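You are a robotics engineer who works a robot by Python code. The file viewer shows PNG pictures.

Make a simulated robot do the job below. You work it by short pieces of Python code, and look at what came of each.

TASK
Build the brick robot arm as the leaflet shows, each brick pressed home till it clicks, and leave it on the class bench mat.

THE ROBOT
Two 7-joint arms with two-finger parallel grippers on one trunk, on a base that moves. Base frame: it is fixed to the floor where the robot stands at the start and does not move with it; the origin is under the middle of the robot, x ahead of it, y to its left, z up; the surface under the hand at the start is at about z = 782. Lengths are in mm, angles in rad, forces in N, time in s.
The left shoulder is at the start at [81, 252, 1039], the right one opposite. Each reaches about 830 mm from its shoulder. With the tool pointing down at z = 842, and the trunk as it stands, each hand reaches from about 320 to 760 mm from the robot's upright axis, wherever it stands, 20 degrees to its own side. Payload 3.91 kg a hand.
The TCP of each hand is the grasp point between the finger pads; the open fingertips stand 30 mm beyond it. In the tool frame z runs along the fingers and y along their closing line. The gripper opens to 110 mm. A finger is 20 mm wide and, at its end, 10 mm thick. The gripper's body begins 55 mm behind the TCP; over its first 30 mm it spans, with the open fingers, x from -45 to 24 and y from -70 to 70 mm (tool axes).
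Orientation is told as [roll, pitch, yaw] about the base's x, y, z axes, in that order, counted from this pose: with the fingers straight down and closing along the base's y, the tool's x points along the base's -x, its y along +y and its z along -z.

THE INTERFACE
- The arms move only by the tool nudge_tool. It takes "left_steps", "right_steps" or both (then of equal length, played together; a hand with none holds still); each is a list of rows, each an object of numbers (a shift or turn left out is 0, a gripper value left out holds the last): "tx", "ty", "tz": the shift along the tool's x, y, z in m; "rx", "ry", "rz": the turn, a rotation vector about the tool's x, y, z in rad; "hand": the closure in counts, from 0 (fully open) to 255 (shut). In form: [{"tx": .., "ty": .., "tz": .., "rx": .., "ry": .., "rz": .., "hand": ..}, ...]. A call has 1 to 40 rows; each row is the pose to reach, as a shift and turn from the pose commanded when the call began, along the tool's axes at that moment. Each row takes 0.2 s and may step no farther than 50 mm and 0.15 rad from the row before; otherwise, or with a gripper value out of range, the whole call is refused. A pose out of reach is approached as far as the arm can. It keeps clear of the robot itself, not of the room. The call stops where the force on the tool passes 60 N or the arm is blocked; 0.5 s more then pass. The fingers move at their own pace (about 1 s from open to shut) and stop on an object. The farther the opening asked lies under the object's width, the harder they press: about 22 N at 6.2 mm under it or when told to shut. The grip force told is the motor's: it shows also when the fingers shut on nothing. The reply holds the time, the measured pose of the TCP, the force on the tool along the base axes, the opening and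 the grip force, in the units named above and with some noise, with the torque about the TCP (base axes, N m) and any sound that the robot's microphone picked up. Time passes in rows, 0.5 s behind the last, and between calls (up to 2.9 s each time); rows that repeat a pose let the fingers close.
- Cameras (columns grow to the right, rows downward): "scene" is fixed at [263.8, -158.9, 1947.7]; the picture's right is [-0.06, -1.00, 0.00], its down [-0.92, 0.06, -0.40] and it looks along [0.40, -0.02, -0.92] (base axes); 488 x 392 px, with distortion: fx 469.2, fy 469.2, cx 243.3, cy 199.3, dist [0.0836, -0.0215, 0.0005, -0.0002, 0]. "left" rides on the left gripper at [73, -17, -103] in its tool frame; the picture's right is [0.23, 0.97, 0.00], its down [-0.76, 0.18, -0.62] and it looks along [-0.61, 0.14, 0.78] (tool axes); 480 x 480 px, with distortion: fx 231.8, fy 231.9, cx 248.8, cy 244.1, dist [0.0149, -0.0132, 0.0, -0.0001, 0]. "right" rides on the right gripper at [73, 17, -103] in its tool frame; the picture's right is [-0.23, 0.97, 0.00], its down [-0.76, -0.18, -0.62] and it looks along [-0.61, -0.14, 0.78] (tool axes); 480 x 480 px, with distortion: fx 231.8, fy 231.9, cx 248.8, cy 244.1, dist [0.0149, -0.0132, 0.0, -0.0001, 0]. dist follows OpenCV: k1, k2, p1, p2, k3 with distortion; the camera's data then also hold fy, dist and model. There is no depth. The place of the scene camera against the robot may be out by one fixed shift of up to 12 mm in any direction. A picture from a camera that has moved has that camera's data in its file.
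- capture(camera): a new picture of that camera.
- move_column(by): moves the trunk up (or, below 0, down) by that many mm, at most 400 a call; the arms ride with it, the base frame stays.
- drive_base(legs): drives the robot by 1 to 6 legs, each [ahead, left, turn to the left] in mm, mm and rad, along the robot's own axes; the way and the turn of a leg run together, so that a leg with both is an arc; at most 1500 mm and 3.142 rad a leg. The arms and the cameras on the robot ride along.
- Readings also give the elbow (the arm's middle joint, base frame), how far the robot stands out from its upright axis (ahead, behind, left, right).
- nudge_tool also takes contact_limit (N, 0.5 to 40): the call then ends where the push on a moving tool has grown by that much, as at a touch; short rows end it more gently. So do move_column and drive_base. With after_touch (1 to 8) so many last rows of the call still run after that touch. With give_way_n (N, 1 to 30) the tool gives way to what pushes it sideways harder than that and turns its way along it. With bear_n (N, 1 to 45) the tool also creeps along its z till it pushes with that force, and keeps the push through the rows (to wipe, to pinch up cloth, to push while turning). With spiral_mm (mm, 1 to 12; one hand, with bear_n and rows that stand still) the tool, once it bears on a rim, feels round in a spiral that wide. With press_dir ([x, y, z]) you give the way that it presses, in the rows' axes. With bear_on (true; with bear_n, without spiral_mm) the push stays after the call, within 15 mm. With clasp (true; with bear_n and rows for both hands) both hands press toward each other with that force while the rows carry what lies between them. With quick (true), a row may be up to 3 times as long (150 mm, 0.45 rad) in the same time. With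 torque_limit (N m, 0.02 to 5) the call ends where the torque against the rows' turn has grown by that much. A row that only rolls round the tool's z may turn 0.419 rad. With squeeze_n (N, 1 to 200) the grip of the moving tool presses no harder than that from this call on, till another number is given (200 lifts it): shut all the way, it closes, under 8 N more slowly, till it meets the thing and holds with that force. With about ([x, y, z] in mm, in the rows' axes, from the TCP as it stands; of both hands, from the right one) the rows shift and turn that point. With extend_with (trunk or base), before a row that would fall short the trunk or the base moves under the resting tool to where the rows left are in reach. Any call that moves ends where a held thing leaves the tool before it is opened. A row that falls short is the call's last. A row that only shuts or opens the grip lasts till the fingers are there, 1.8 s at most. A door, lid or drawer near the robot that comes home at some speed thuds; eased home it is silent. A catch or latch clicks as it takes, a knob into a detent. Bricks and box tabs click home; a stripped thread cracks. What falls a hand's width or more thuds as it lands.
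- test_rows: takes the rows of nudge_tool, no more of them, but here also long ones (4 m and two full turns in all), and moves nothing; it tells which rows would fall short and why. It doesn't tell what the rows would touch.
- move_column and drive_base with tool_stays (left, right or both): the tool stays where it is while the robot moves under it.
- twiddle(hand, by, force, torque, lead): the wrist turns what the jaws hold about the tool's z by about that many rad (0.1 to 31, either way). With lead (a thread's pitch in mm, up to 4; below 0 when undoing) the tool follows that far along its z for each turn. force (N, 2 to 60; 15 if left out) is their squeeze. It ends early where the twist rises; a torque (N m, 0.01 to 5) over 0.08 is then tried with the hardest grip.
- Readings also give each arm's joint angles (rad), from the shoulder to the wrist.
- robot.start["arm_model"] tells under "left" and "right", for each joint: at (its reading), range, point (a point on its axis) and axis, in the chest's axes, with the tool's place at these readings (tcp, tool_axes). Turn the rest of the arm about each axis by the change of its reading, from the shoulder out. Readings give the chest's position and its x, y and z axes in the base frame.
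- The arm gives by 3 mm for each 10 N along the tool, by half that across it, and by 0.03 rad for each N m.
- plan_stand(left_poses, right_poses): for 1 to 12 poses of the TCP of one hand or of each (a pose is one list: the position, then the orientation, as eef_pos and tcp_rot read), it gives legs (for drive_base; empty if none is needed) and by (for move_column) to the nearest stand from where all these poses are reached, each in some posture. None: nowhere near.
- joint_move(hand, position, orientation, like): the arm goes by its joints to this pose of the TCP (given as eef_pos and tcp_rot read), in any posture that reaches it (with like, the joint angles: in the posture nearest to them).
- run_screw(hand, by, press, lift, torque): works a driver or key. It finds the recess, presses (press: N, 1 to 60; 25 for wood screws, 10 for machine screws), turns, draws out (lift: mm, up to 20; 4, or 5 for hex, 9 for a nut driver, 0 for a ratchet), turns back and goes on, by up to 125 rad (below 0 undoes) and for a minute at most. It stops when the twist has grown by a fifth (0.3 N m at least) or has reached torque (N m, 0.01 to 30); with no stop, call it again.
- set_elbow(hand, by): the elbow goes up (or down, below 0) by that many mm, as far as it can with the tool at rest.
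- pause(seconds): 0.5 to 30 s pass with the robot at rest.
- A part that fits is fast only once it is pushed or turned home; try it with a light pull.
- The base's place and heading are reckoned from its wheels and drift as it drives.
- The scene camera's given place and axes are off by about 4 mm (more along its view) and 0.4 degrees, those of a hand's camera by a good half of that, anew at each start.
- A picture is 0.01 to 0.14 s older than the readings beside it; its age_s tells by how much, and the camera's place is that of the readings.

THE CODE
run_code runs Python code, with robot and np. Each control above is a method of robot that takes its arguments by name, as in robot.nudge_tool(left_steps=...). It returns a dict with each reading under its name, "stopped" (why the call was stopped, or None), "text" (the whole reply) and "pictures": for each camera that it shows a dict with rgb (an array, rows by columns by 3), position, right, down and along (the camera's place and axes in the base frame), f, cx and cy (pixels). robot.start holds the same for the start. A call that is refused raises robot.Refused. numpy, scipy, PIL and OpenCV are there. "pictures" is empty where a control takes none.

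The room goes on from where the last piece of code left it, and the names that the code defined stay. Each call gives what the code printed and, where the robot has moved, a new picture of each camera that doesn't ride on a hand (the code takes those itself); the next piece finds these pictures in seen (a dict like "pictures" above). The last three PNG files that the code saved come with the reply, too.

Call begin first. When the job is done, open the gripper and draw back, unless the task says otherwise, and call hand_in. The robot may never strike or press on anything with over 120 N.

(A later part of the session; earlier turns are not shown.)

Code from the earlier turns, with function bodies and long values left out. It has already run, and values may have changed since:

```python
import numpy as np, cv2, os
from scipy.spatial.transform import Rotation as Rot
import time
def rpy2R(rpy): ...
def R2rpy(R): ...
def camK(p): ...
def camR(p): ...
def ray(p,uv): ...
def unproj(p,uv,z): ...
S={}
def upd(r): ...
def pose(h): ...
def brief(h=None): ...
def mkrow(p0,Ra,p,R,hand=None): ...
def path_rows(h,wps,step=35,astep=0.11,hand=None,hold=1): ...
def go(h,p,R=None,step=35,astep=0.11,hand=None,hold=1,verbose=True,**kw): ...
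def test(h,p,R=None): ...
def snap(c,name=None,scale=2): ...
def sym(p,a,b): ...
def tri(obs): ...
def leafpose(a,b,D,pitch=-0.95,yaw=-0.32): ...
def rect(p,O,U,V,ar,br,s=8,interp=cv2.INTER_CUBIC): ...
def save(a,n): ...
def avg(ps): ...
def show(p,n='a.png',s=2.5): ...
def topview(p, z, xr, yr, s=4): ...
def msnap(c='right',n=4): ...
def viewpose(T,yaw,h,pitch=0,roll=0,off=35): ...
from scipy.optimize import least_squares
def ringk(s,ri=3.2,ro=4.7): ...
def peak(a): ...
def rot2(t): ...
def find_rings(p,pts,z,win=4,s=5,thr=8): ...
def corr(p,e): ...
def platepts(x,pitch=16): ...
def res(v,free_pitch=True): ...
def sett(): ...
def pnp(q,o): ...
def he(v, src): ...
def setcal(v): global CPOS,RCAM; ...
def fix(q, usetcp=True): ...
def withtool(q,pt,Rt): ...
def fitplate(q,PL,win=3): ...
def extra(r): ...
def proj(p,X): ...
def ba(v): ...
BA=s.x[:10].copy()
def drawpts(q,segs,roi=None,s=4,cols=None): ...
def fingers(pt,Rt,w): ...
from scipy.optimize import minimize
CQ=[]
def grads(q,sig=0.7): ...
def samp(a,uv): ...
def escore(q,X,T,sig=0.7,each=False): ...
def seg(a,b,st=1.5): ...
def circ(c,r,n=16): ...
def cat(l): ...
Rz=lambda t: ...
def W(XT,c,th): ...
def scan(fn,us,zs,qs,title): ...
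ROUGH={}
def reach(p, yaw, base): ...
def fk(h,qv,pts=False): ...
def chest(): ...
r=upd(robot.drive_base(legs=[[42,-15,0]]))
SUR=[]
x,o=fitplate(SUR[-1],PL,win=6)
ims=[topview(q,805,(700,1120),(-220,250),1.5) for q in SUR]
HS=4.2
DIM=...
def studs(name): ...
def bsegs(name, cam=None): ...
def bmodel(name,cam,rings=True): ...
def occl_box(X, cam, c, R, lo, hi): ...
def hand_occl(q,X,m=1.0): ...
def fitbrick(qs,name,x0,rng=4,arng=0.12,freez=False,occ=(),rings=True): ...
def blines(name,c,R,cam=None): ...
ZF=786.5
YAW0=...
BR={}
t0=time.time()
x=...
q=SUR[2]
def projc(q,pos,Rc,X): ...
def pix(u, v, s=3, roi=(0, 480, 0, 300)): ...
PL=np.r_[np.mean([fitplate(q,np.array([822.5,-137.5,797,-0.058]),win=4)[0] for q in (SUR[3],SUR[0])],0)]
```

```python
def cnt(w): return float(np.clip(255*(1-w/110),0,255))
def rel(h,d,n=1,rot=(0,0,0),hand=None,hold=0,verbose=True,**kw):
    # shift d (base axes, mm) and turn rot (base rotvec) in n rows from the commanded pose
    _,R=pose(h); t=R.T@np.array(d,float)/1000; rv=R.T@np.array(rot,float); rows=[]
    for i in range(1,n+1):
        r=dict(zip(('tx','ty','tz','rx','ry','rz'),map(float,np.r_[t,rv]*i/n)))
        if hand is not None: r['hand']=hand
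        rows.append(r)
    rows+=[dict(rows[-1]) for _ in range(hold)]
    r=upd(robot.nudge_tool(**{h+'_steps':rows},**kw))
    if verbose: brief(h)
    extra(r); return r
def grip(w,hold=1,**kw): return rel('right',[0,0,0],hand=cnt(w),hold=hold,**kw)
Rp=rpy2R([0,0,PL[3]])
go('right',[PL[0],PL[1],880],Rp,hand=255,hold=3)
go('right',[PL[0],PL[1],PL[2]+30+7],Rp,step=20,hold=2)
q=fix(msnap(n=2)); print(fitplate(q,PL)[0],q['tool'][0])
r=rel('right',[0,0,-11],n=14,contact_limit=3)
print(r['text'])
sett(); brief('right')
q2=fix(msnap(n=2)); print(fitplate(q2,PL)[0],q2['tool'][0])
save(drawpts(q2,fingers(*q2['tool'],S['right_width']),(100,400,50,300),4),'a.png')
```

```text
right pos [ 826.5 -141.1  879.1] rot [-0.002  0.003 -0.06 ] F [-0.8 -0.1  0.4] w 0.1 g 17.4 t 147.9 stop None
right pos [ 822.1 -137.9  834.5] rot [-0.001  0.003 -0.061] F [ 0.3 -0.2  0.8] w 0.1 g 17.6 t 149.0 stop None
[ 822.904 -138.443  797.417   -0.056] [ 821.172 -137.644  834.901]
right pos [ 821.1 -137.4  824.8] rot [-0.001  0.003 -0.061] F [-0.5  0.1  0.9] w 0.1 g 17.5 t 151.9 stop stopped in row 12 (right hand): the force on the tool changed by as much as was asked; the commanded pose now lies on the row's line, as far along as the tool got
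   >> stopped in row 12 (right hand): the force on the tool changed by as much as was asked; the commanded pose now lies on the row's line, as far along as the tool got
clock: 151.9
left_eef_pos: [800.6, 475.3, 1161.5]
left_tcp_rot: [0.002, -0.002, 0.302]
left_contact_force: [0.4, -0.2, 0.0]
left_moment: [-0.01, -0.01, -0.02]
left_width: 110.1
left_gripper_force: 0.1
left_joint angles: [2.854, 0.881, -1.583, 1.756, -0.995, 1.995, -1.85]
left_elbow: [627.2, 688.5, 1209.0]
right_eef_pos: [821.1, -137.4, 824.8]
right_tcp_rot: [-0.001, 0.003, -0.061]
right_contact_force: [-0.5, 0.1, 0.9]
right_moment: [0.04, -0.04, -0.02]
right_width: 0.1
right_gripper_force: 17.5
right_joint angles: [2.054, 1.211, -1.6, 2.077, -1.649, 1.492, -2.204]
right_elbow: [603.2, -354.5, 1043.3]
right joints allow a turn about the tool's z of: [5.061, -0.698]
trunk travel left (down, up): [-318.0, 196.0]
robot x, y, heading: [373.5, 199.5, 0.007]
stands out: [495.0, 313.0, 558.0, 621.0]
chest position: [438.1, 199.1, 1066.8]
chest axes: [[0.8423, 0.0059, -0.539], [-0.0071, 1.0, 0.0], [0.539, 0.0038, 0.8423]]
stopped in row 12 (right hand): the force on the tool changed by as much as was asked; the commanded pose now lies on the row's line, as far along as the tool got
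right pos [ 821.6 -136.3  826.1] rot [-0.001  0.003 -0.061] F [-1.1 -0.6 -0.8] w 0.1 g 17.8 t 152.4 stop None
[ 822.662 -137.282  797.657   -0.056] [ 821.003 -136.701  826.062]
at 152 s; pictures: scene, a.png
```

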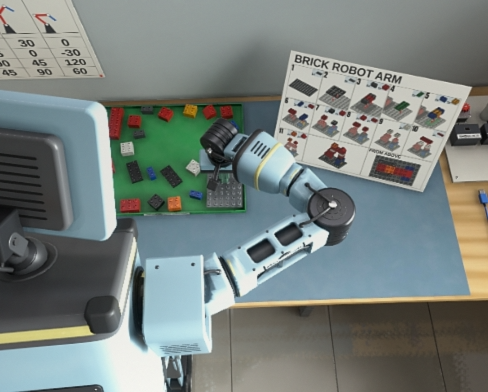

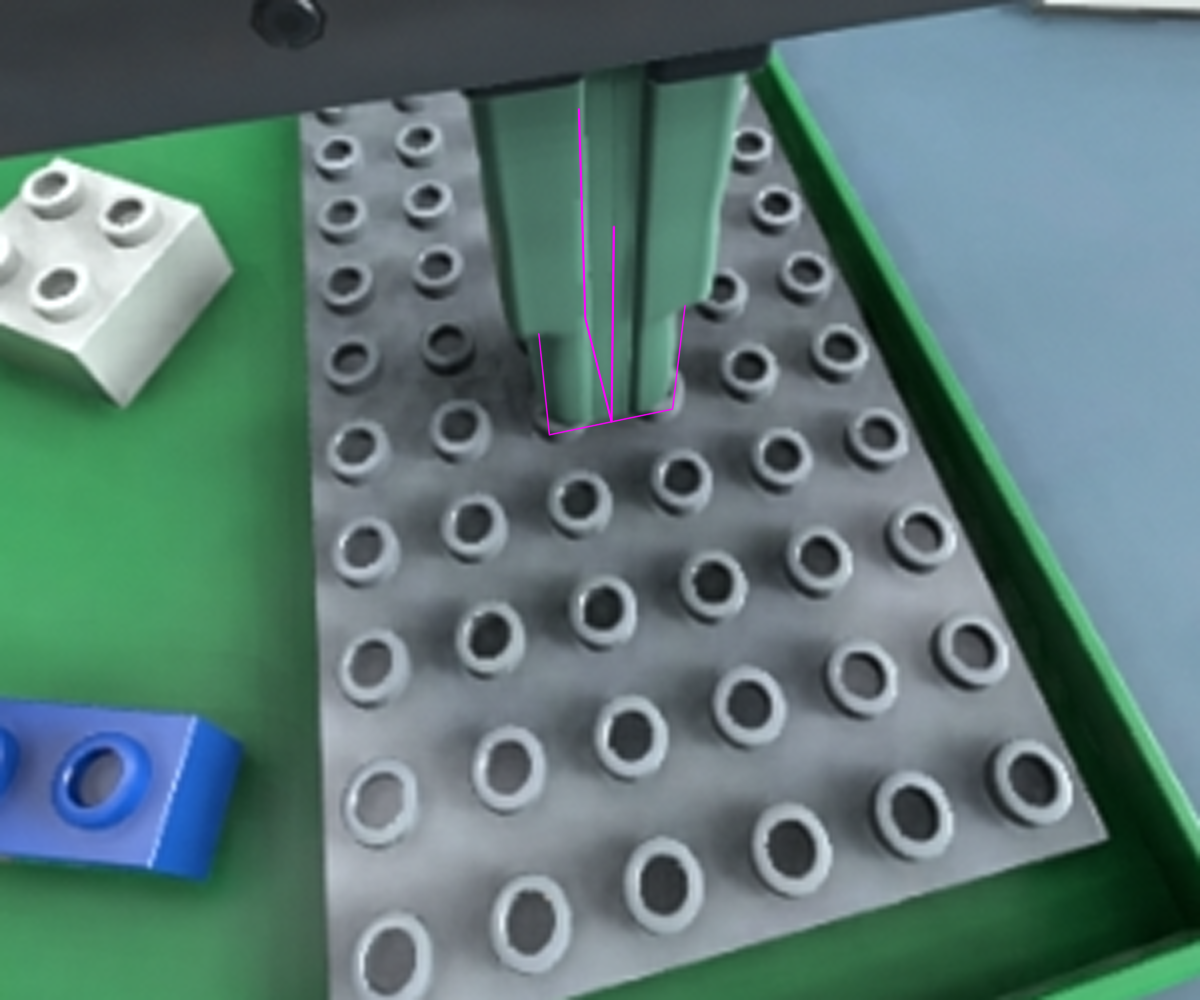

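```python
r=rel('right',Rz(PL[3])@[0,10,0],n=8,hold=2,bear_n=5)
q=fix(msnap(n=2)); x,o=fitplate(q,PL+[0.5,10,0,0],win=6); print(len(o),x,q['tool'][0],x[:3]-q['tool'][0])
show(q)
```

```text
right pos [ 822.3 -127.4  826.9] rot [-0.003 -0.001 -0.052] F [-0.2 -1.2  4.4] w 0.1 g 17.1 t 154.8 stop None
49 [ 823.436 -128.201  798.445   -0.051] [ 821.625 -127.281  826.771] [  1.811  -0.92  -28.326]
at 155 s; pictures: scene, a.png
```

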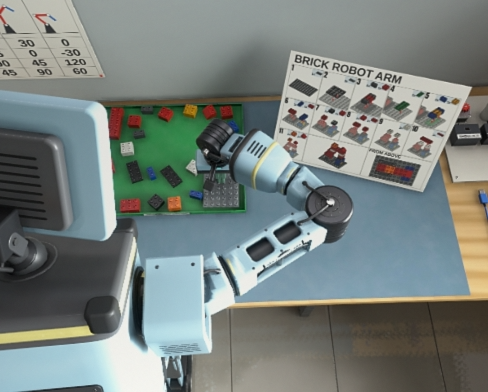

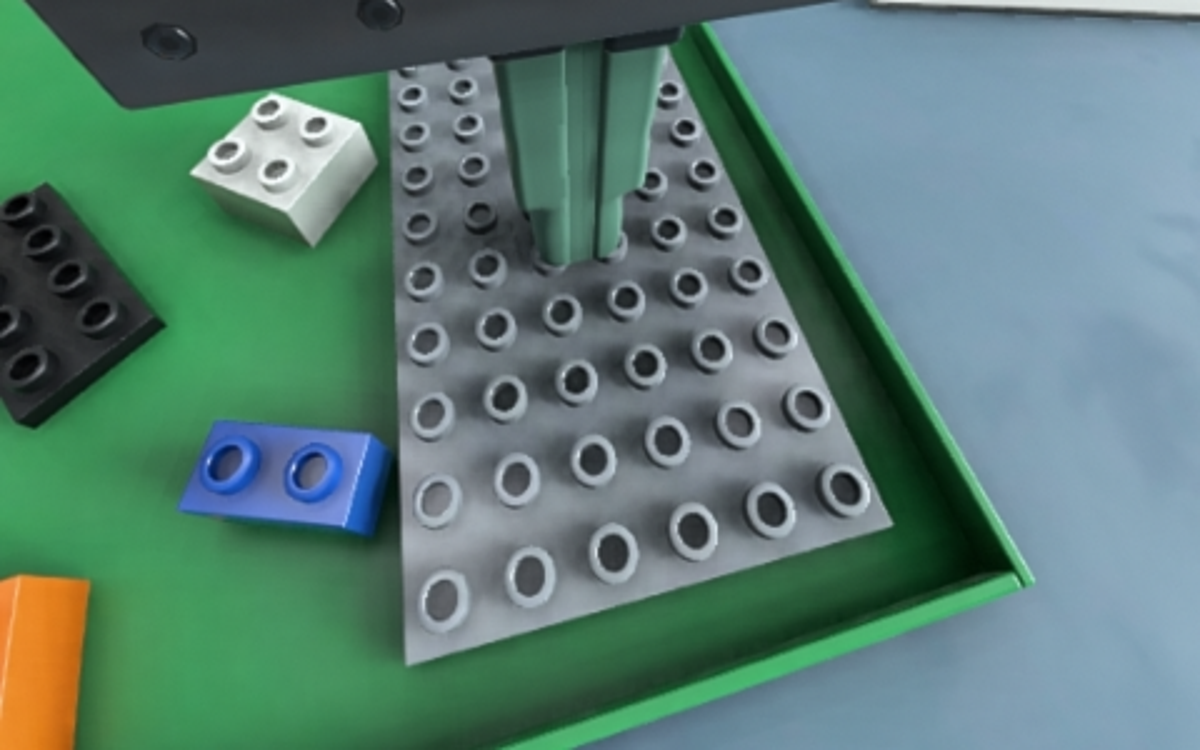

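```python
CPOS[2]+=1.65
for k in BR: BR[k][2]-=1.65
ZF=785.0
PL=np.array([823.4,-128.2,796.0,-0.051])
def look(n=2): return fix(msnap(n=n))
def delta(q,p,R):
    pt,Rt=q['tool']; return np.array(p)-pt, Rot.from_matrix(R@Rt.T).as_rotvec()
def nudge_to(q,p,R,hold=2,step=15,**kw):
    d,rv=delta(q,p,R); n=max(1,int(np.ceil(max(np.linalg.norm(d)/step,np.linalg.norm(rv)/0.1))))
    return rel('right',d,n=n,rot=rv,hold=hold,**kw)
rel('right',[0,0,14],n=2)
grip(101,hold=3)
for it in range(2):
    q=look(); PL,o=fitplate(q,PL); p=PL[:3]+[0,0,30+8]; R=rpy2R([0,0,PL[3]]); print(PL,delta(q,p,R))
    nudge_to(q,p,R)
q=look(); PL,o=fitplate(q,PL); p=PL[:3]+[0,0,30+8]; print(PL,delta(q,p,R))
w=S['right_width']; pt,Rt=q['tool']
foot=[pt+np.array([(10,sg*w/2,0),(10,sg*(w/2+10),0),(-10,sg*(w/2+10),0),(-10,sg*w/2,0),(10,sg*w/2,0)])@Rt.T for sg in(-1,1)]
for f in foot: f[:,2]=PL[2]
save(drawpts(q,fingers(pt,Rt,w)+foot,(60,440,50,300),4),'a.png')
save(topview(q,796,(740,900),(-215,-40),6),'b.png')
```

```text
right pos [ 821.4 -128.9  837.4] rot [-0.001  0.001 -0.052] F [-0.9  0.1 -0.8] w 0.1 g 17.2 t 155.7 stop None
right pos [ 821.5 -128.9  837.7] rot [-0.001  0.001 -0.052] F [-0.5  0.3 -0.3] w 100.7 g 0.1 t 157.4 stop None
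[ 822.709 -128.474  794.896   -0.051] (array([ 2.334,  0.33 , -4.395]), array([ 0.002, -0.002,  0.001]))
right pos [ 823.5 -127.2  833.7] rot [-0.001  0.001 -0.053] F [0.4 0.4 0.1] w 100.7 g 0.1 t 158.1 stop None
[ 823.044 -127.872  794.984   -0.052] (array([-0.14 , -0.381, -0.105]), array([ 0.002, -0.   ,  0.   ]))
right pos [ 823.6 -127.5  833.8] rot [ 0.007 -0.001 -0.053] F [0.1 0.2 0.1] w 100.7 g 0.0 t 158.8 stop None
[ 822.985 -127.766  795.249   -0.052] (array([-0.055, -0.134, -0.622]), array([-0.007,  0.001,  0.002]))
at 159 s; pictures: scene, a.png, b.png
```

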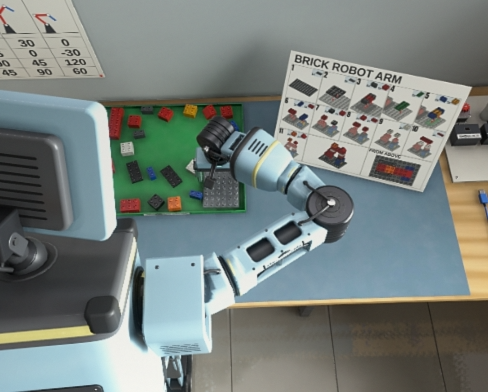

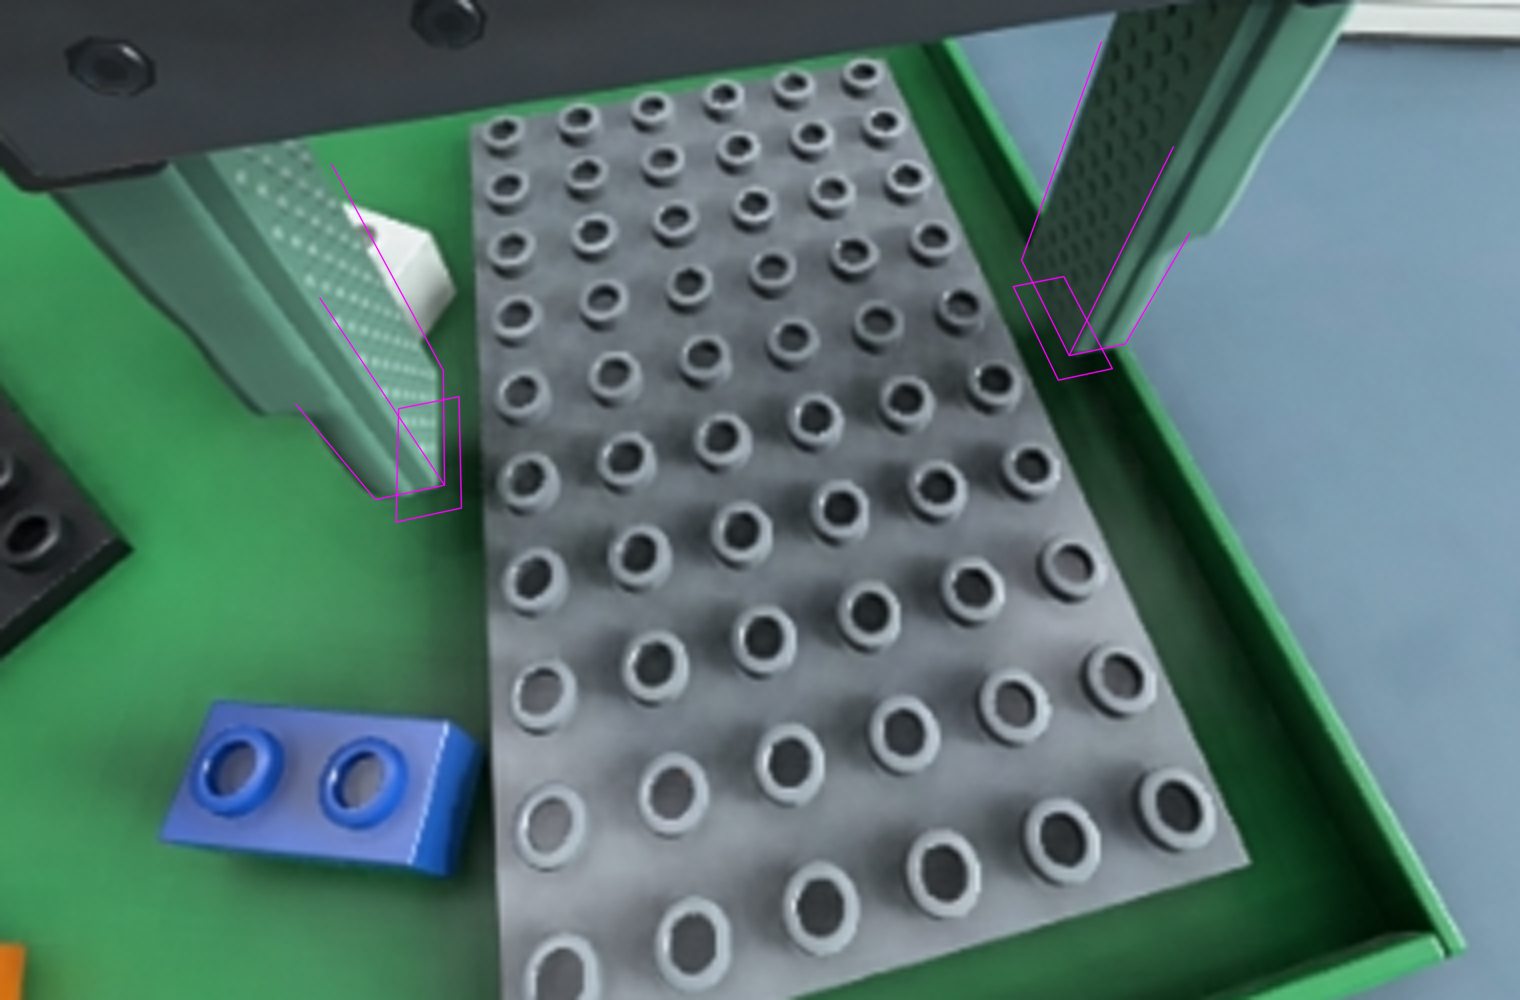

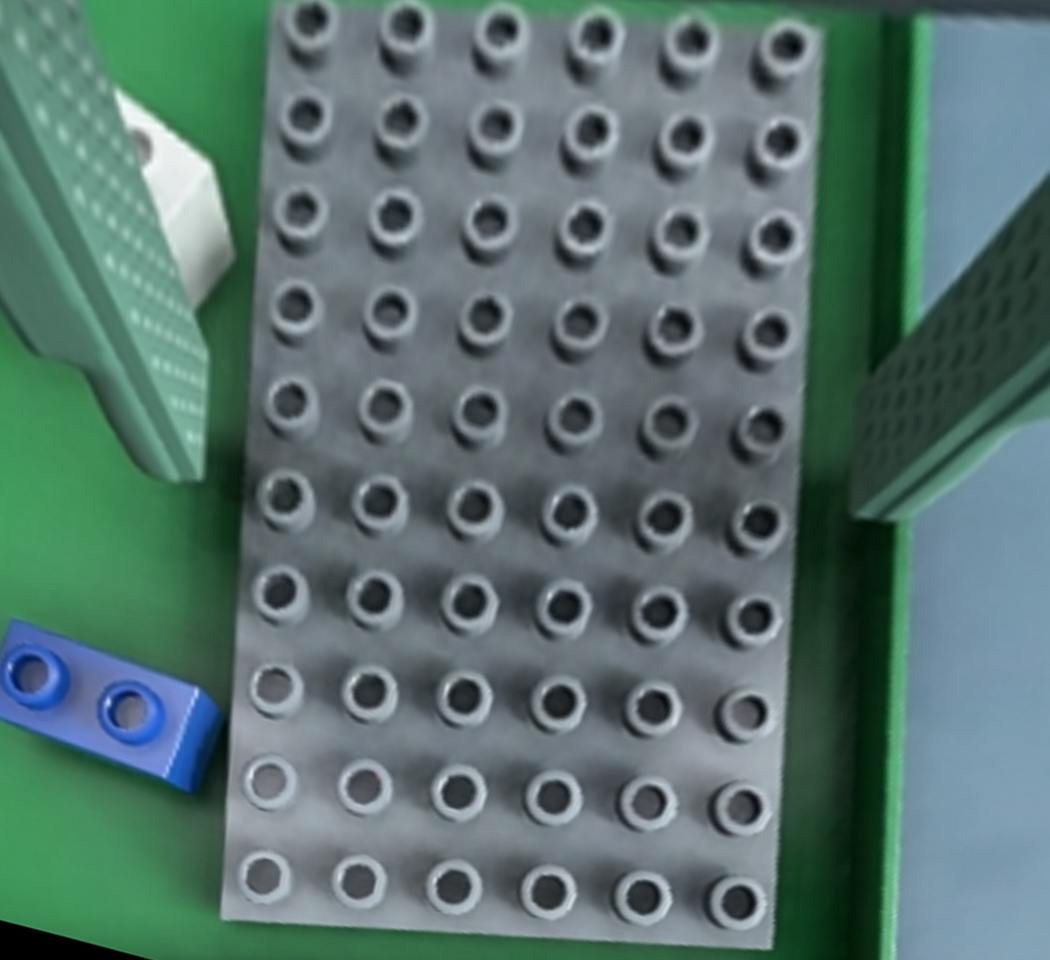

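```python
rel('right',[0,0,-12],n=4,rot=[-0.003,0,0],contact_limit=4)
if not S['stopped']: rel('right',[0,0,-6],n=6,hold=1,contact_limit=3)
q=look(); PL,o=fitplate(q,PL); print(PL,PL[:3]-q['tool'][0])
show(q)
```

```text
right pos [ 823.8 -127.9  820.8] rot [ 0.005  0.002 -0.053] F [-0.8  0.2  0.5] w 100.7 g 0.0 t 159.9 stop None
right pos [ 823.  -126.8  815.5] rot [ 0.005  0.001 -0.053] F [-0.3  0.4  0.1] w 100.7 g 0.0 t 161.8 stop stopped in row 7 (right hand): the force on the tool changed by as much as was asked; the commanded pose now lies on the row's line, as far along as the tool got
   >> stopped in row 7 (right hand): the force on the tool changed by as much as was asked; the commanded pose now lies on the row's line, as far along as the tool got
[ 822.264 -128.373  795.055   -0.052] [ -0.21   -1.201 -20.654]
at 162 s; pictures: scene, a.png
```

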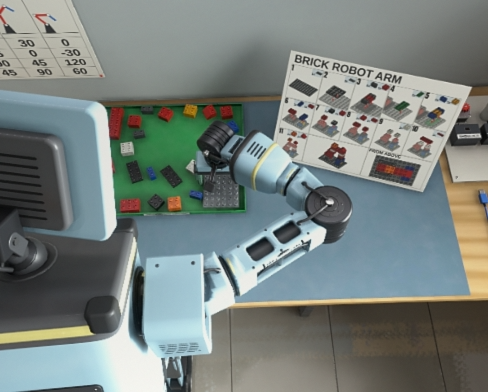

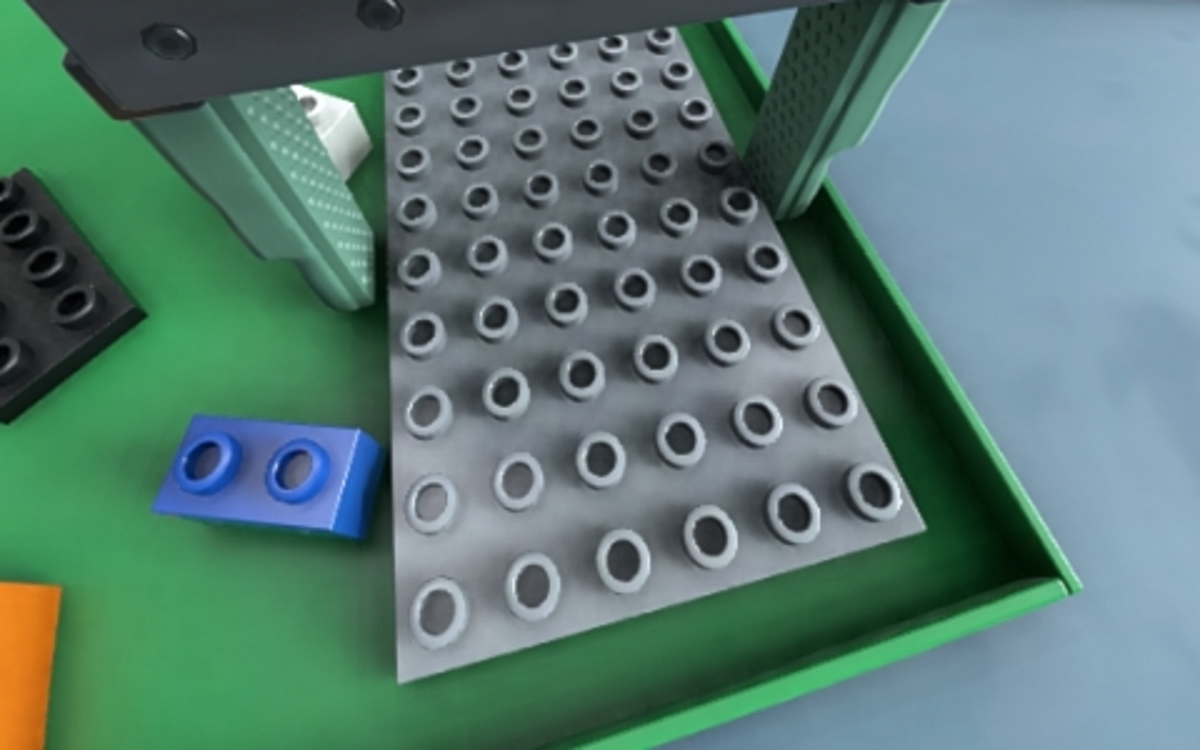

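```python
rel('right',[0,-0.9,0.6],n=1,hold=1)
grip(0,hold=2)
q=look(); PL,o=fitplate(q,PL); print(PL,PL[:3]-q['tool'][0])
rel('right',[0,-0.5,8],n=4)
rel('right',[0,0,40],n=4,hold=1)
q=look(); x,o=fitplate(q,PL+[0,0,48,0]); print(x,x[:3]-q['tool'][0],len(o))
show(q)
```

```text
right pos [ 822.5 -127.9  816.5] rot [ 0.005  0.001 -0.053] F [ 0.5  0.8 -0.3] w 100.7 g 0.1 t 162.2 stop None
right pos [ 822.6 -128.   816.5] rot [ 0.007 -0.001 -0.051] F [-0.6 -0.1 -0.2] w 94.7 g 22.6 t 163.2 stop None
[ 822.121 -127.798  795.016   -0.051] [ -0.329  -0.124 -21.515]
right pos [ 822.7 -128.2  824.5] rot [ 0.007 -0.001 -0.051] F [ 0.2  0.2 -0.7] w 94.7 g 21.9 t 164.4 stop None
right pos [ 823.8 -129.2  864. ] rot [ 0.005  0.002 -0.052] F [-0.9  0.5 -0.8] w 94.7 g 21.5 t 165.6 stop None
[ 823.126 -129.139  842.497   -0.051] [ -0.248  -0.066 -21.542] 54
at 166 s; pictures: scene, a.png
```

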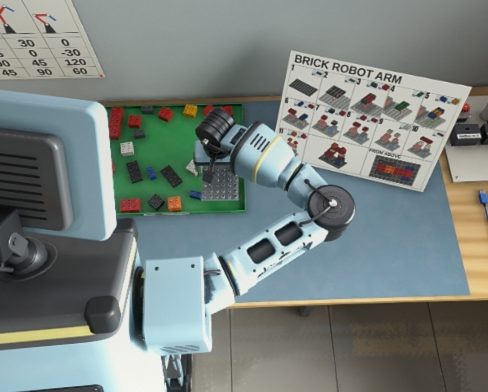

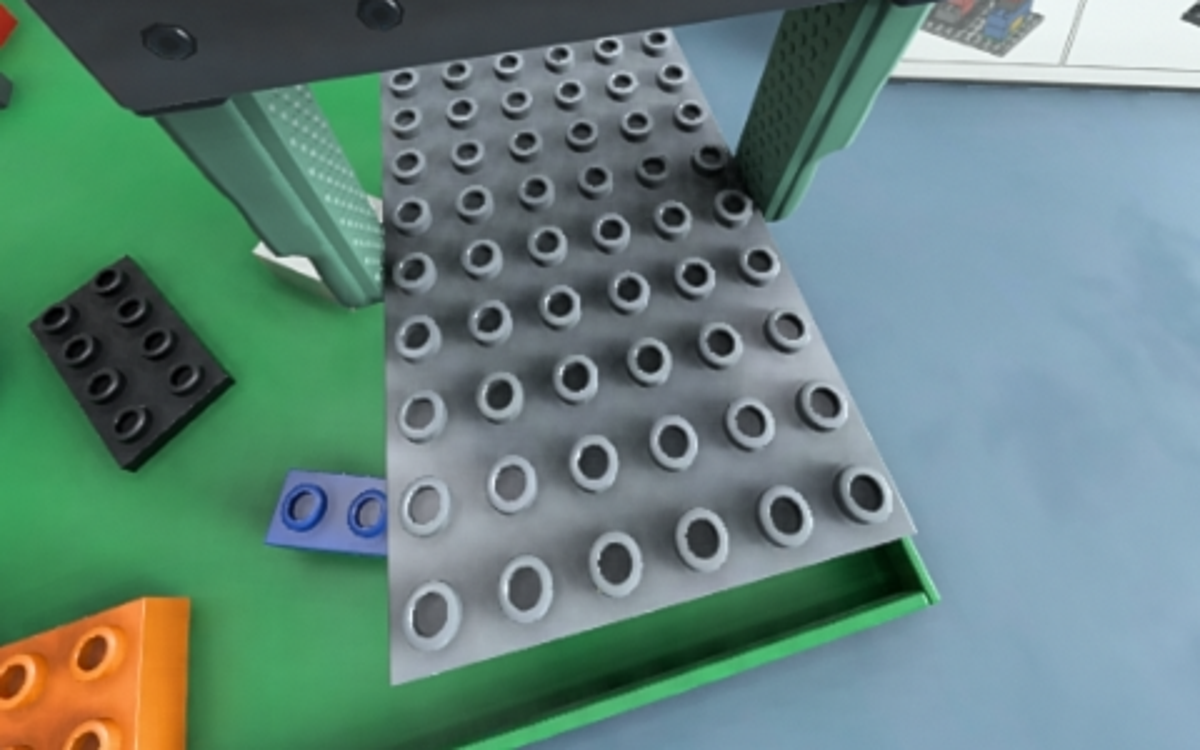

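```python
for site in ((700,-290),(730,-290),(750,-285)):
    for yaw in (0.0,-1.57,-3.14):
        p0,Ra=pose('right'); R=rpy2R([0,0,yaw]); rows=[mkrow(p0,Ra,[*site,900],rpy2R([0,0,yaw/2])),mkrow(p0,Ra,[*site,900],R)]
        for dx in(-50,50):
            for z in(815,1010): rows.append(mkrow(p0,Ra,[site[0]+dx,site[1],z],R))
        print(site,yaw,robot.test_rows(right_steps=rows)['text'][:160])
```

```text
(700, -290) 0.0 every row is in reach
(700, -290) -1.57 every row is in reach
(700, -290) -3.14 every row is in reach
(730, -290) 0.0 every row is in reach
(730, -290) -1.57 every row is in reach
(730, -290) -3.14 every row is in reach
(750, -285) 0.0 every row is in reach
(750, -285) -1.57 every row is in reach
(750, -285) -3.14 every row is in reach
at 166 s; pictures: scene
```

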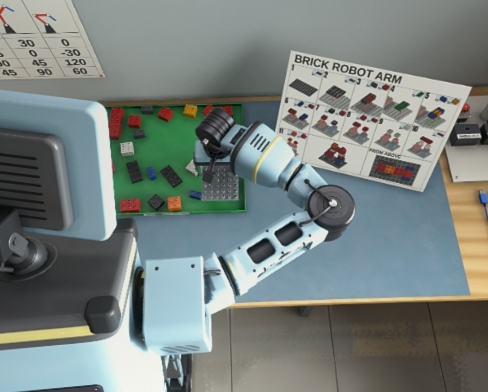

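```python
Rs=rpy2R([0,0,-0.15])
go('right',[720,-290,864],Rs,step=25)
go('right',[720,-290,824],Rs,step=15,hold=2)
print(S['right_joint angles'],S['right_elbow'])
rel('right',[0,0,-14],n=14,contact_limit=3)
q=look(); x,o=fitplate(q,np.r_[q['tool'][0]+[-.25,0,-21.5],-0.15]); print(x,x[:3]-q['tool'][0],len(o))
show(q)
```

```text
right pos [ 718.6 -288.8  864.7] rot [ 0.005  0.    -0.149] F [ 0.5 -0.5 -0.3] w 94.7 g 21.7 t 167.8 stop None
right pos [ 720.  -290.9  823.1] rot [-0.004  0.    -0.15 ] F [0.  1.2 0.3] w 94.7 g 21.7 t 168.8 stop None
[1.963, 1.747, -1.545, 2.155, -1.632, 1.429, -2.571] [429.7, -386.2, 1063.8]
right pos [ 720.2 -290.7  813.9] rot [-0.002  0.002 -0.15 ] F [ 0.3 -1.2 -0.3] w 94.7 g 22.2 t 171.8 stop stopped in row 12 (right hand): the force on the tool changed by as much as was asked; the commanded pose now lies on the row's line, as far along as the tool got
   >> stopped in row 12 (right hand): the force on the tool changed by as much as was asked; the commanded pose now lies on the row's line, as far along as the tool got
[ 719.81  -290.617  792.376   -0.148] [ -0.524  -0.373 -21.503] 54
at 172 s; pictures: scene, a.png
```

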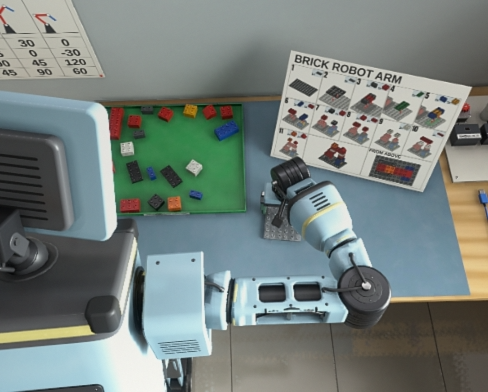

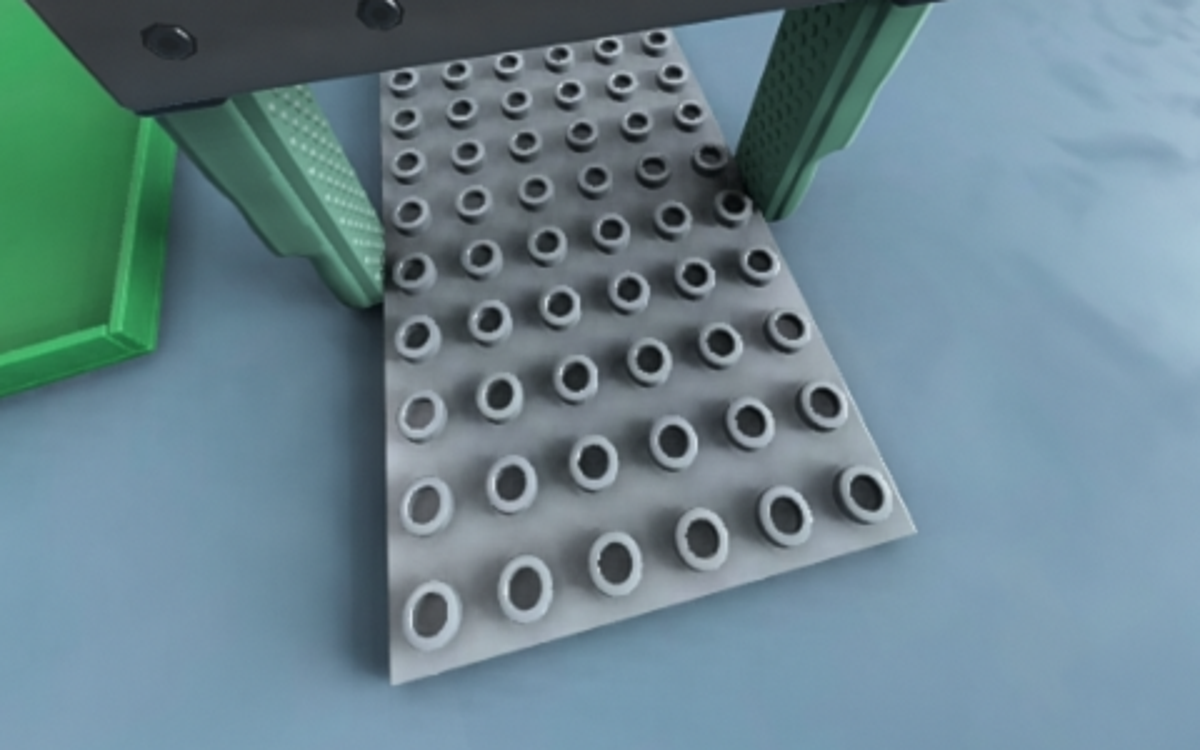

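```python
grip(106,hold=2)
rel('right',[0,0,50],n=3,hold=2)
del BR['base']
# leaflet layout in the base plate's frame: (u, v, top height over the plate, heading of the long side)
H90=np.pi/2
PLAN={'blackB':(32,-16,6.4,0),'blackA':(32,16,6.4,0),
 'greyA':(32,-24,25.6,0),'redA':(32,0,25.6,0),'greyB':(32,24,25.6,0),
 'green':(-48,0,6.4,H90),
 'blueB':(-48,-24,25.6,0),'yellow':(-48,0,25.6,0),'blueA':(-48,24,25.6,0),
 'blue24':(-48,0,44.8,H90),'red23A':(40,0,44.8,0),
 'black22':(-48,0,64,0),'redB':(32,0,64,0),
 'redC':(-48,0,83.2,0),'red23B':(24,0,83.2,0),
 'whiteA':(16,0,102.4,0),'whiteB':(-48,0,102.4,0),
 'red26':(-16,0,121.6,0),'orange':(16,0,140.8,0),'slope':(-48,0,140.8,np.pi),'base':(0,0,0,0)}
PLACED=['base']
A=np.array([719.8,-290.6,792.4-HS,-0.148])
def wpose(name,A):
    u,v,z,t=PLAN[name]; return np.r_[A[:3]+Rz(A[3])@[u,v,z],A[3]+t]
def box(name,x,m=0,st=0):
    nl,nw,H=DIM[name]; return (x[:3],Rz(x[3]),(-8*nl+.15-m,-8*nw+.15-m,-H+.05-m),(8*nl-.15+m,8*nw-.15+m,-.05+st+m))
def asm_model(q,A,held=None,names=None):
    XS=[];TS=[]
    for k in (names or PLACED):
        x=wpose(k,A); cam=Rz(x[3]).T@(q['position']-x[:3]); X,T=W(bmodel(k,cam),x[:3],x[3])
        ok=~hand_occl(q,X,2); uv=proj(q,X); ok&=(uv[:,0]>4)&(uv[:,0]<475)&(uv[:,1]>4)&(uv[:,1]<475)
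        for j in PLACED:
            if j!=k: ok&=~occl_box(X,q['position'],*box(j,wpose(j,A)))
        if held is not None: ok&=~occl_box(X,q['position'],*box(held[0],held[1],1.5,3))
        XS.append(X[ok]);TS.append(T[ok])
    X=np.vstack(XS);T=np.vstack(TS); return (X-A[:3])@Rz(A[3]),T@Rz(A[3])
def nm(f,n,step=0.5):
    return minimize(lambda v:-f(v),np.zeros(n),method='Nelder-Mead',options=dict(initial_simplex=np.vstack([np.zeros(n),step*np.eye(n)]),xatol=0.02,fatol=0.05))
def fit_asm(q,A0,held=None,rng=3,names=None):
    A0=np.array(A0,float); M=asm_model(q,A0,held,names)
    if rng>0:
        g=np.array([(a,b,0) for a in np.arange(-rng,rng+.01,.75) for b in np.arange(-rng,rng+.01,.75)])
        X,T=W((M[0][::3],M[1][::3]),A0[:3],A0[3])
        tot=escore(q,(X[None]+g[:,None]).reshape(-1,3),np.tile(T,(len(g),1)),1.0,True).reshape(len(g),-1).sum(1)
        A0=A0+np.r_[g[tot.argmax()],0]; M=asm_model(q,A0,held,names)
    # third axis along the line of sight
    los=q['position']-(A0[:3]+Rz(A0[3])@M[0].mean(0)); los=los/los[2]
    B=np.array([[1,0,0,0],[0,1,0,0],[*(los*2),0],[0,0,0,.012]])
    r=nm(lambda v:(lambda x:escore(q,*W(M,x[:3],x[3])))(A0+v@B),4)
    return A0+r.x@B,-r.fun/len(M[0]),len(M[0])
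def overlay(q,A=None,items=(),roi=(110,410,40,280),s=4,name='a.png',dots=True):
    im=drawpts(q,[l for k,x in items for l in blines(k,x[:3],Rz(x[3]),q['position'])],roi,s)[::-1,::-1].copy()
    if A is not None:
        M=asm_model(q,A,items[0] if items else None); uv=(proj(q,W(M,A[:3],A[3])[0])-[roi[0],roi[2]]+.5)*s-.5
        for u,v in uv: cv2.circle(im,(int(u*16),int(v*16)),14,(255,255,0),-1,cv2.LINE_AA,4)
    save(im[::-1,::-1],name)
q=look(); t0=time.time(); A,sc_,n=fit_asm(q,A); print(A,sc_,n,time.time()-t0); print(fitplate(q,A+[0,0,HS,0])[0])
overlay(q,A)
```

```text
right pos [ 723.4 -290.2  813.9] rot [-0.002  0.002 -0.15 ] F [0.  0.  0.6] w 105.9 g 0.1 t 172.7 stop None
right pos [ 719.7 -289.4  862.7] rot [-0.002  0.    -0.15 ] F [-0.3  0.9  0.3] w 105.9 g 0.0 t 173.8 stop None
[ 720.631 -290.589  787.523   -0.153] 6.430641130040037 1778 1.6756470203399658
[ 720.073 -290.568  792.156   -0.149]
at 174 s; pictures: scene, a.png
```

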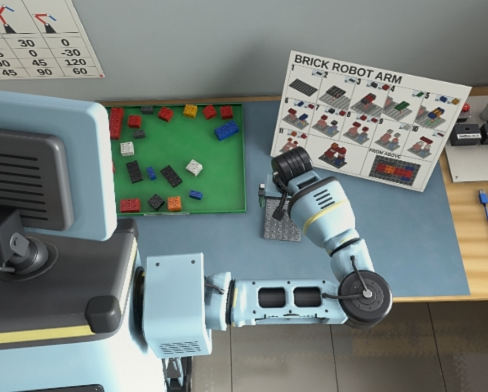

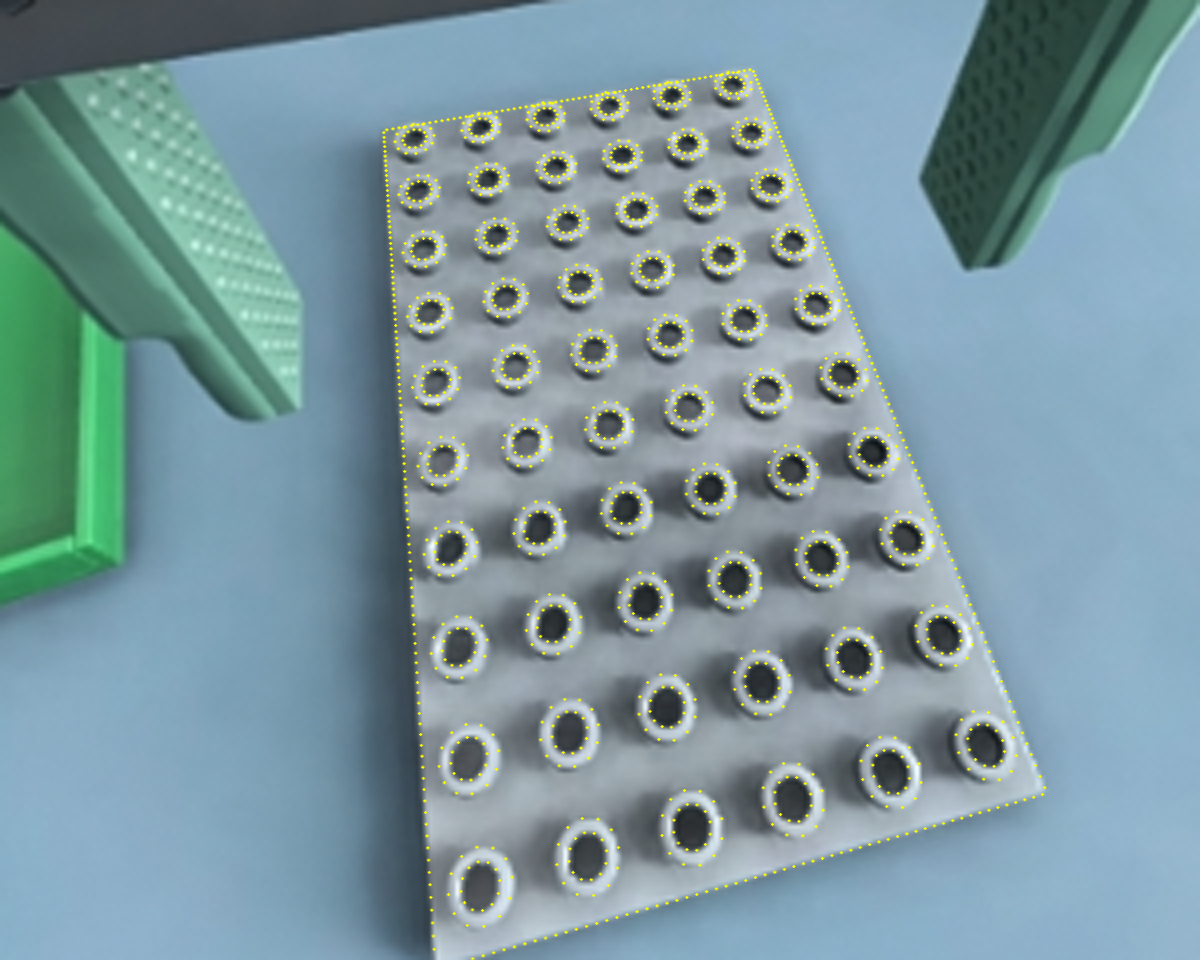

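```python
def nm(f,n,step=0.5):
    r=minimize(lambda v:-f(v),np.zeros(n),method='Nelder-Mead',options=dict(initial_simplex=np.vstack([np.zeros(n),step*np.eye(n)]),xatol=0.01,fatol=0.02))
    return minimize(lambda v:-f(v),r.x,method='Nelder-Mead',options=dict(initial_simplex=r.x+np.vstack([np.zeros(n),-0.4*step*np.eye(n)]),xatol=0.01,fatol=0.02))
def fitM(q,M,A0):
    los=q['position']-(A0[:3]+Rz(A0[3])@M[0].mean(0)); los=los/los[2]
    B=np.array([[1,0,0,0],[0,1,0,0],[*(los*2),0],[0,0,0,.012]])
    r=nm(lambda v:(lambda x:escore(q,*W(M,x[:3],x[3])))(A0+v@B),4); return A0+r.x@B
for qq,Ar in [(q,np.r_[720.07,-290.57,792.16,-0.149])]+[(CQ[i],BA[6:10]) for i in(1,3,4,5,7,11,16)]:
    o=find_rings(qq,platepts(Ar)[:,:2],Ar[2],win=3); idx=[k[0] for k in o]; uv=np.array([k[1] for k in o])
    Ar=least_squares(lambda x:(proj(qq,platepts(x)[idx])-uv).ravel(),Ar,loss='soft_l1',f_scale=0.5).x-[0,0,HS,0]
    M=asm_model(qq,Ar); top=M[0][:,2]>1; rr=np.hypot((M[0][:,0]%16)-8,(M[0][:,1]%16)-8)
    Rt=qq['tool'][1]; out=[]
    for nm_,sel in(('all',top|~top),('in',top&(rr<3.5)),('out',top&(rr>3.5)),('edge',~top)):
        d=fitM(qq,(M[0][sel],M[1][sel]),Ar)-Ar; c=Ar[:3]; los=(qq['position']-c); los/=los[2]
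        out.append((nm_,np.r_[(Rt.T@(d[:3]-los*d[2]))[:2],d[2],d[3]*1000].round(2).tolist()))
    print(out)
```

```text
[('all', [0.02, -0.0, -0.19, -0.53]), ('in', [-0.01, 0.01, 0.07, -0.48]), ('out', [0.39, -0.08, -1.24, -0.42]), ('edge', [0.2, 0.14, -0.69, 0.14])]
[('all', [-0.0, -0.0, 0.04, -0.51]), ('in', [-0.01, 0.04, 0.02, -0.42]), ('out', [0.01, -0.06, -0.01, -0.55]), ('edge', [0.12, 0.06, 0.25, 0.09])]
[('all', [-0.03, -0.0, -0.02, 0.07]), ('in', [-0.0, 0.03, 0.04, -0.07]), ('out', [-0.06, -0.06, -0.11, -0.16]), ('edge', [-0.07, 0.02, -0.01, 1.89])]
[('all', [-0.03, 0.01, 0.01, -0.01]), ('in', [0.02, 0.03, 0.08, 0.02]), ('out', [-0.07, -0.03, -0.08, 0.06]), ('edge', [-0.02, -0.05, -0.04, 0.28])]
[('all', [-0.07, -0.01, 0.12, 0.02]), ('in', [-0.03, 0.03, 0.01, -0.3]), ('out', [-0.09, -0.03, 0.2, 0.21]), ('edge', [-0.15, -0.05, 0.27, 0.36])]
[('all', [0.07, 0.02, 0.32, 0.16]), ('in', [0.07, -0.01, 0.23, 0.13]), ('out', [0.07, 0.12, 0.34, -1.53]), ('edge', [0.11, -0.02, 0.37, 1.06])]
[('all', [-0.02, 0.01, 0.01, -0.69]), ('in', [-0.04, 0.02, -0.01, -0.81]), ('out', [0.03, -0.05, -0.05, -0.58]), ('edge', [-0.21, 0.06, 0.1, 0.13])]
[('all', [-0.02, 0.02, -0.03, 0.12]), ('in', [0.02, 0.04, 0.04, -0.09]), ('out', [-0.06, -0.01, -0.14, -0.1]), ('edge', [-0.03, 0.06, -0.02, 0.69])]
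at 174 s; pictures: none, as the robot has not moved
```

```python
def refine(q,M,c,R,freez=True,tilt=False,freeyaw=True):
    # M in the thing's frame (c,R); returns the refined frame
    m=M[0].mean(0); cm=c+R@m; los=q['position']-cm; los=los/los[2]
    rad=np.sqrt(((M[0]-m)[:,:2]**2).sum(1).mean())
    B=[[1,0,0,0,0,0],[0,1,0,0,0,0]]
    if freeyaw: B.append([0,0,0,0,0,1/rad])
    if freez: B.append([*(los*120/rad*0.5),0,0,0])
    if tilt: B+=[[0,0,0,1.5/rad,0,0],[0,0,0,0,1.5/rad,0]]
    B=np.array(B,float); X0=(M[0]-m)@R.T; T0=M[1]@R.T
    def fr(v):
        d=v@B; return cm+d[:3],Rot.from_rotvec(d[3:]).as_matrix()
    def f(v):
        a,Q=fr(v); return escore(q,X0@Q.T+a,T0@Q.T)
    r=nm(f,len(B),0.4); a,Q=fr(r.x)
    return a-Q@R@m,Q@R,-r.fun/len(M[0])
def yawof(R): return np.arctan2(R[1,0]-R[0,1],R[0,0]+R[1,1])
def wrap(a,p=2*np.pi): return (a+p/2)%p-p/2
def fit_asm(q,A0,held=None,rng=3,names=None):
    A0=np.array(A0,float); M=asm_model(q,A0,held,names)
    if rng>0:
        g=np.array([(a,b,0) for a in np.arange(-rng,rng+.01,.75) for b in np.arange(-rng,rng+.01,.75)])
        X,T=W((M[0][::3],M[1][::3]),A0[:3],A0[3])
        tot=escore(q,(X[None]+g[:,None]).reshape(-1,3),np.tile(T,(len(g),1)),1.0,True).reshape(len(g),-1).sum(1)
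        A0=A0+np.r_[g[tot.argmax()],0]; M=asm_model(q,A0,held,names)
    c,R,s_=refine(q,M,A0[:3],Rz(A0[3]))
    return np.r_[c,yawof(R)],s_,len(M[0])
def one_model(q,name,c,R,occ=()):
    M=bmodel(name,R.T@(q['position']-c)); X=M[0]@R.T+c
    ok=~hand_occl(q,X,1); uv=proj(q,X); ok&=(uv[:,0]>4)&(uv[:,0]<475)&(uv[:,1]>4)
    for b in occ: ok&=~occl_box(X,q['position'],*b)
    return M[0][ok],M[1][ok]
def fit_one(q,name,x0,rng=3,arng=0.05,freez=True,tilt=False,occ=()):
    x=np.array(x0,float)
    if rng>0: x,_,_=fitbrick([q],name,x,rng=rng,arng=arng,occ=occ)
    M=one_model(q,name,x[:3],Rz(x[3]),occ); c,R,s_=refine(q,M,x[:3],Rz(x[3]),freez,tilt)
    y=np.r_[c,x[3]+wrap(yawof(R)-x[3])]
    return (y,s_,len(M[0]),R[:,2]) if tilt else (y,s_,len(M[0]))
TRAY=np.array([[728.8,-187.5],[1061.5,-197.5],[1077.5,217],[744,228]])
def rectpts(c,t,a,b,n=12):
    s_=np.linspace(-1,1,n); P=np.vstack([np.c_[s_*a,np.full(n,k*b)] for k in(-1,1)]+[np.c_[np.full(n,k*a),s_*b] for k in(-1,1)])
    return P@rot2(t).T+c[:2]
def clearance(name,c,yaw,w):
    F=np.vstack([rectpts(np.array(c[:2])+rot2(yaw)@[0,sg*(w/2+5)],yaw,10,5) for sg in(-1,1)]); out=[]
    for k,x in BR.items():
        if k==name: continue
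        L=np.abs((F-x[:2])@rot2(x[3]))-[8*DIM[k][0],8*DIM[k][1]]
        d=np.where(L.max(1)>0,np.linalg.norm(np.maximum(L,0),axis=1),L.max(1)); out.append((round(d.min(),1),k))
    out.append((round(min(cv2.pointPolygonTest(TRAY.astype(np.float32),(float(a),float(b)),True) for a,b in F),1),'wall'))
    return sorted(out)[:2]
for k,x in BR.items():
    nl,nw,H=DIM[k]
    print(k,x.round(2),'across short',clearance(k,x,x[3],16*nw+8),'across long',clearance(k,x,x[3]+H90,16*nl+8))
```

```text
red26 [1020.01  165.35  803.76   -0.12] across short [(7.0, 'redA'), (22.8, 'wall')] across long [(-7.1, 'wall'), (17.9, 'whiteA')]
redA [1022.51  111.22  803.07   -0.14] across short [(7.2, 'red26'), (18.7, 'greyA')] across long [(4.9, 'greyA'), (5.2, 'greyB')]
greyA [979.55  97.05 803.05   1.71] across short [(2.7, 'redA'), (12.0, 'whiteA')] across long [(14.7, 'whiteA'), (20.4, 'redA')]
greyB [1058.84   75.47  803.      1.51] across short [(-9.0, 'wall'), (6.4, 'redA')] across long [(2.5, 'wall'), (6.8, 'redB')]
redB [1041.52   22.99  803.93   -0.53] across short [(5.6, 'wall'), (6.3, 'greyB')] across long [(-2.7, 'wall'), (27.6, 'greyB')]
yellow [1047.97  -48.98  803.69   -0.31] across short [(1.5, 'wall'), (3.1, 'slope')] across long [(-12.3, 'wall'), (22.3, 'slope')]
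slope [1042.02 -103.64  803.45    1.95] across short [(-8.4, 'wall'), (14.8, 'redC')] across long [(0.9, 'redC'), (1.9, 'wall')]
redC [1036.08 -152.98  804.09    0.11] across short [(-0.9, 'slope'), (12.7, 'wall')] across long [(-4.0, 'wall'), (4.9, 'blue24')]
blue24 [ 975.86 -150.11  803.97    2.04] across short [(12.0, 'redC'), (21.7, 'wall')] across long [(-0.4, 'wall'), (21.9, 'redC')]
whiteA [934.37 129.4  803.75   0.1 ] across short [(16.8, 'red23A'), (23.2, 'greyA')] across long [(8.7, 'blackA'), (11.4, 'greyA')]
red23A [885.77 182.06 804.03   0.26] across short [(9.6, 'wall'), (18.1, 'whiteA')] across long [(20.6, 'wall'), (26.9, 'green')]
blackA [865.34 108.6  791.44   0.31] across short [(2.8, 'blueA'), (20.2, 'red23A')] across long [(7.7, 'whiteA'), (24.3, 'blueA')]
blueA [853.8   61.14 804.22   0.37] across short [(0.8, 'blackB'), (3.2, 'blackA')] across long [(14.0, 'blackA'), (17.2, 'blackB')]
blackB [845.03   8.24 791.39   0.62] across short [(11.3, 'blueA'), (12.4, 'whiteB')] across long [(16.9, 'blueA'), (25.2, 'orange')]
whiteB [863.04 -55.26 803.95   0.9 ] across short [(14.5, 'blackB'), (38.6, 'blueB')] across long [(28.2, 'blackB'), (48.5, 'blueB')]
blueB [781.78 -58.12 804.04   1.23] across short [(24.2, 'wall'), (24.8, 'orange')] across long [(12.1, 'orange'), (27.7, 'blackB')]
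green [787.9  189.69 790.56  -0.22] across short [(5.5, 'wall'), (21.2, 'red23B')] across long [(-1.8, 'wall'), (23.6, 'red23A')]
red23B [761.61 115.46 804.35   1.58] across short [(-8.7, 'wall'), (38.4, 'blackA')] across long [(7.5, 'black22'), (9.9, 'wall')]
black22 [767.69  47.37 804.21   0.81] across short [(1.1, 'wall'), (7.6, 'orange')] across long [(3.0, 'wall'), (3.6, 'orange')]
orange [760.    -0.65 803.92   0.05] across short [(-3.5, 'black22'), (11.7, 'wall')] across long [(-6.4, 'wall'), (18.1, 'black22')]
at 174 s; pictures: none, as the robot has not moved
```

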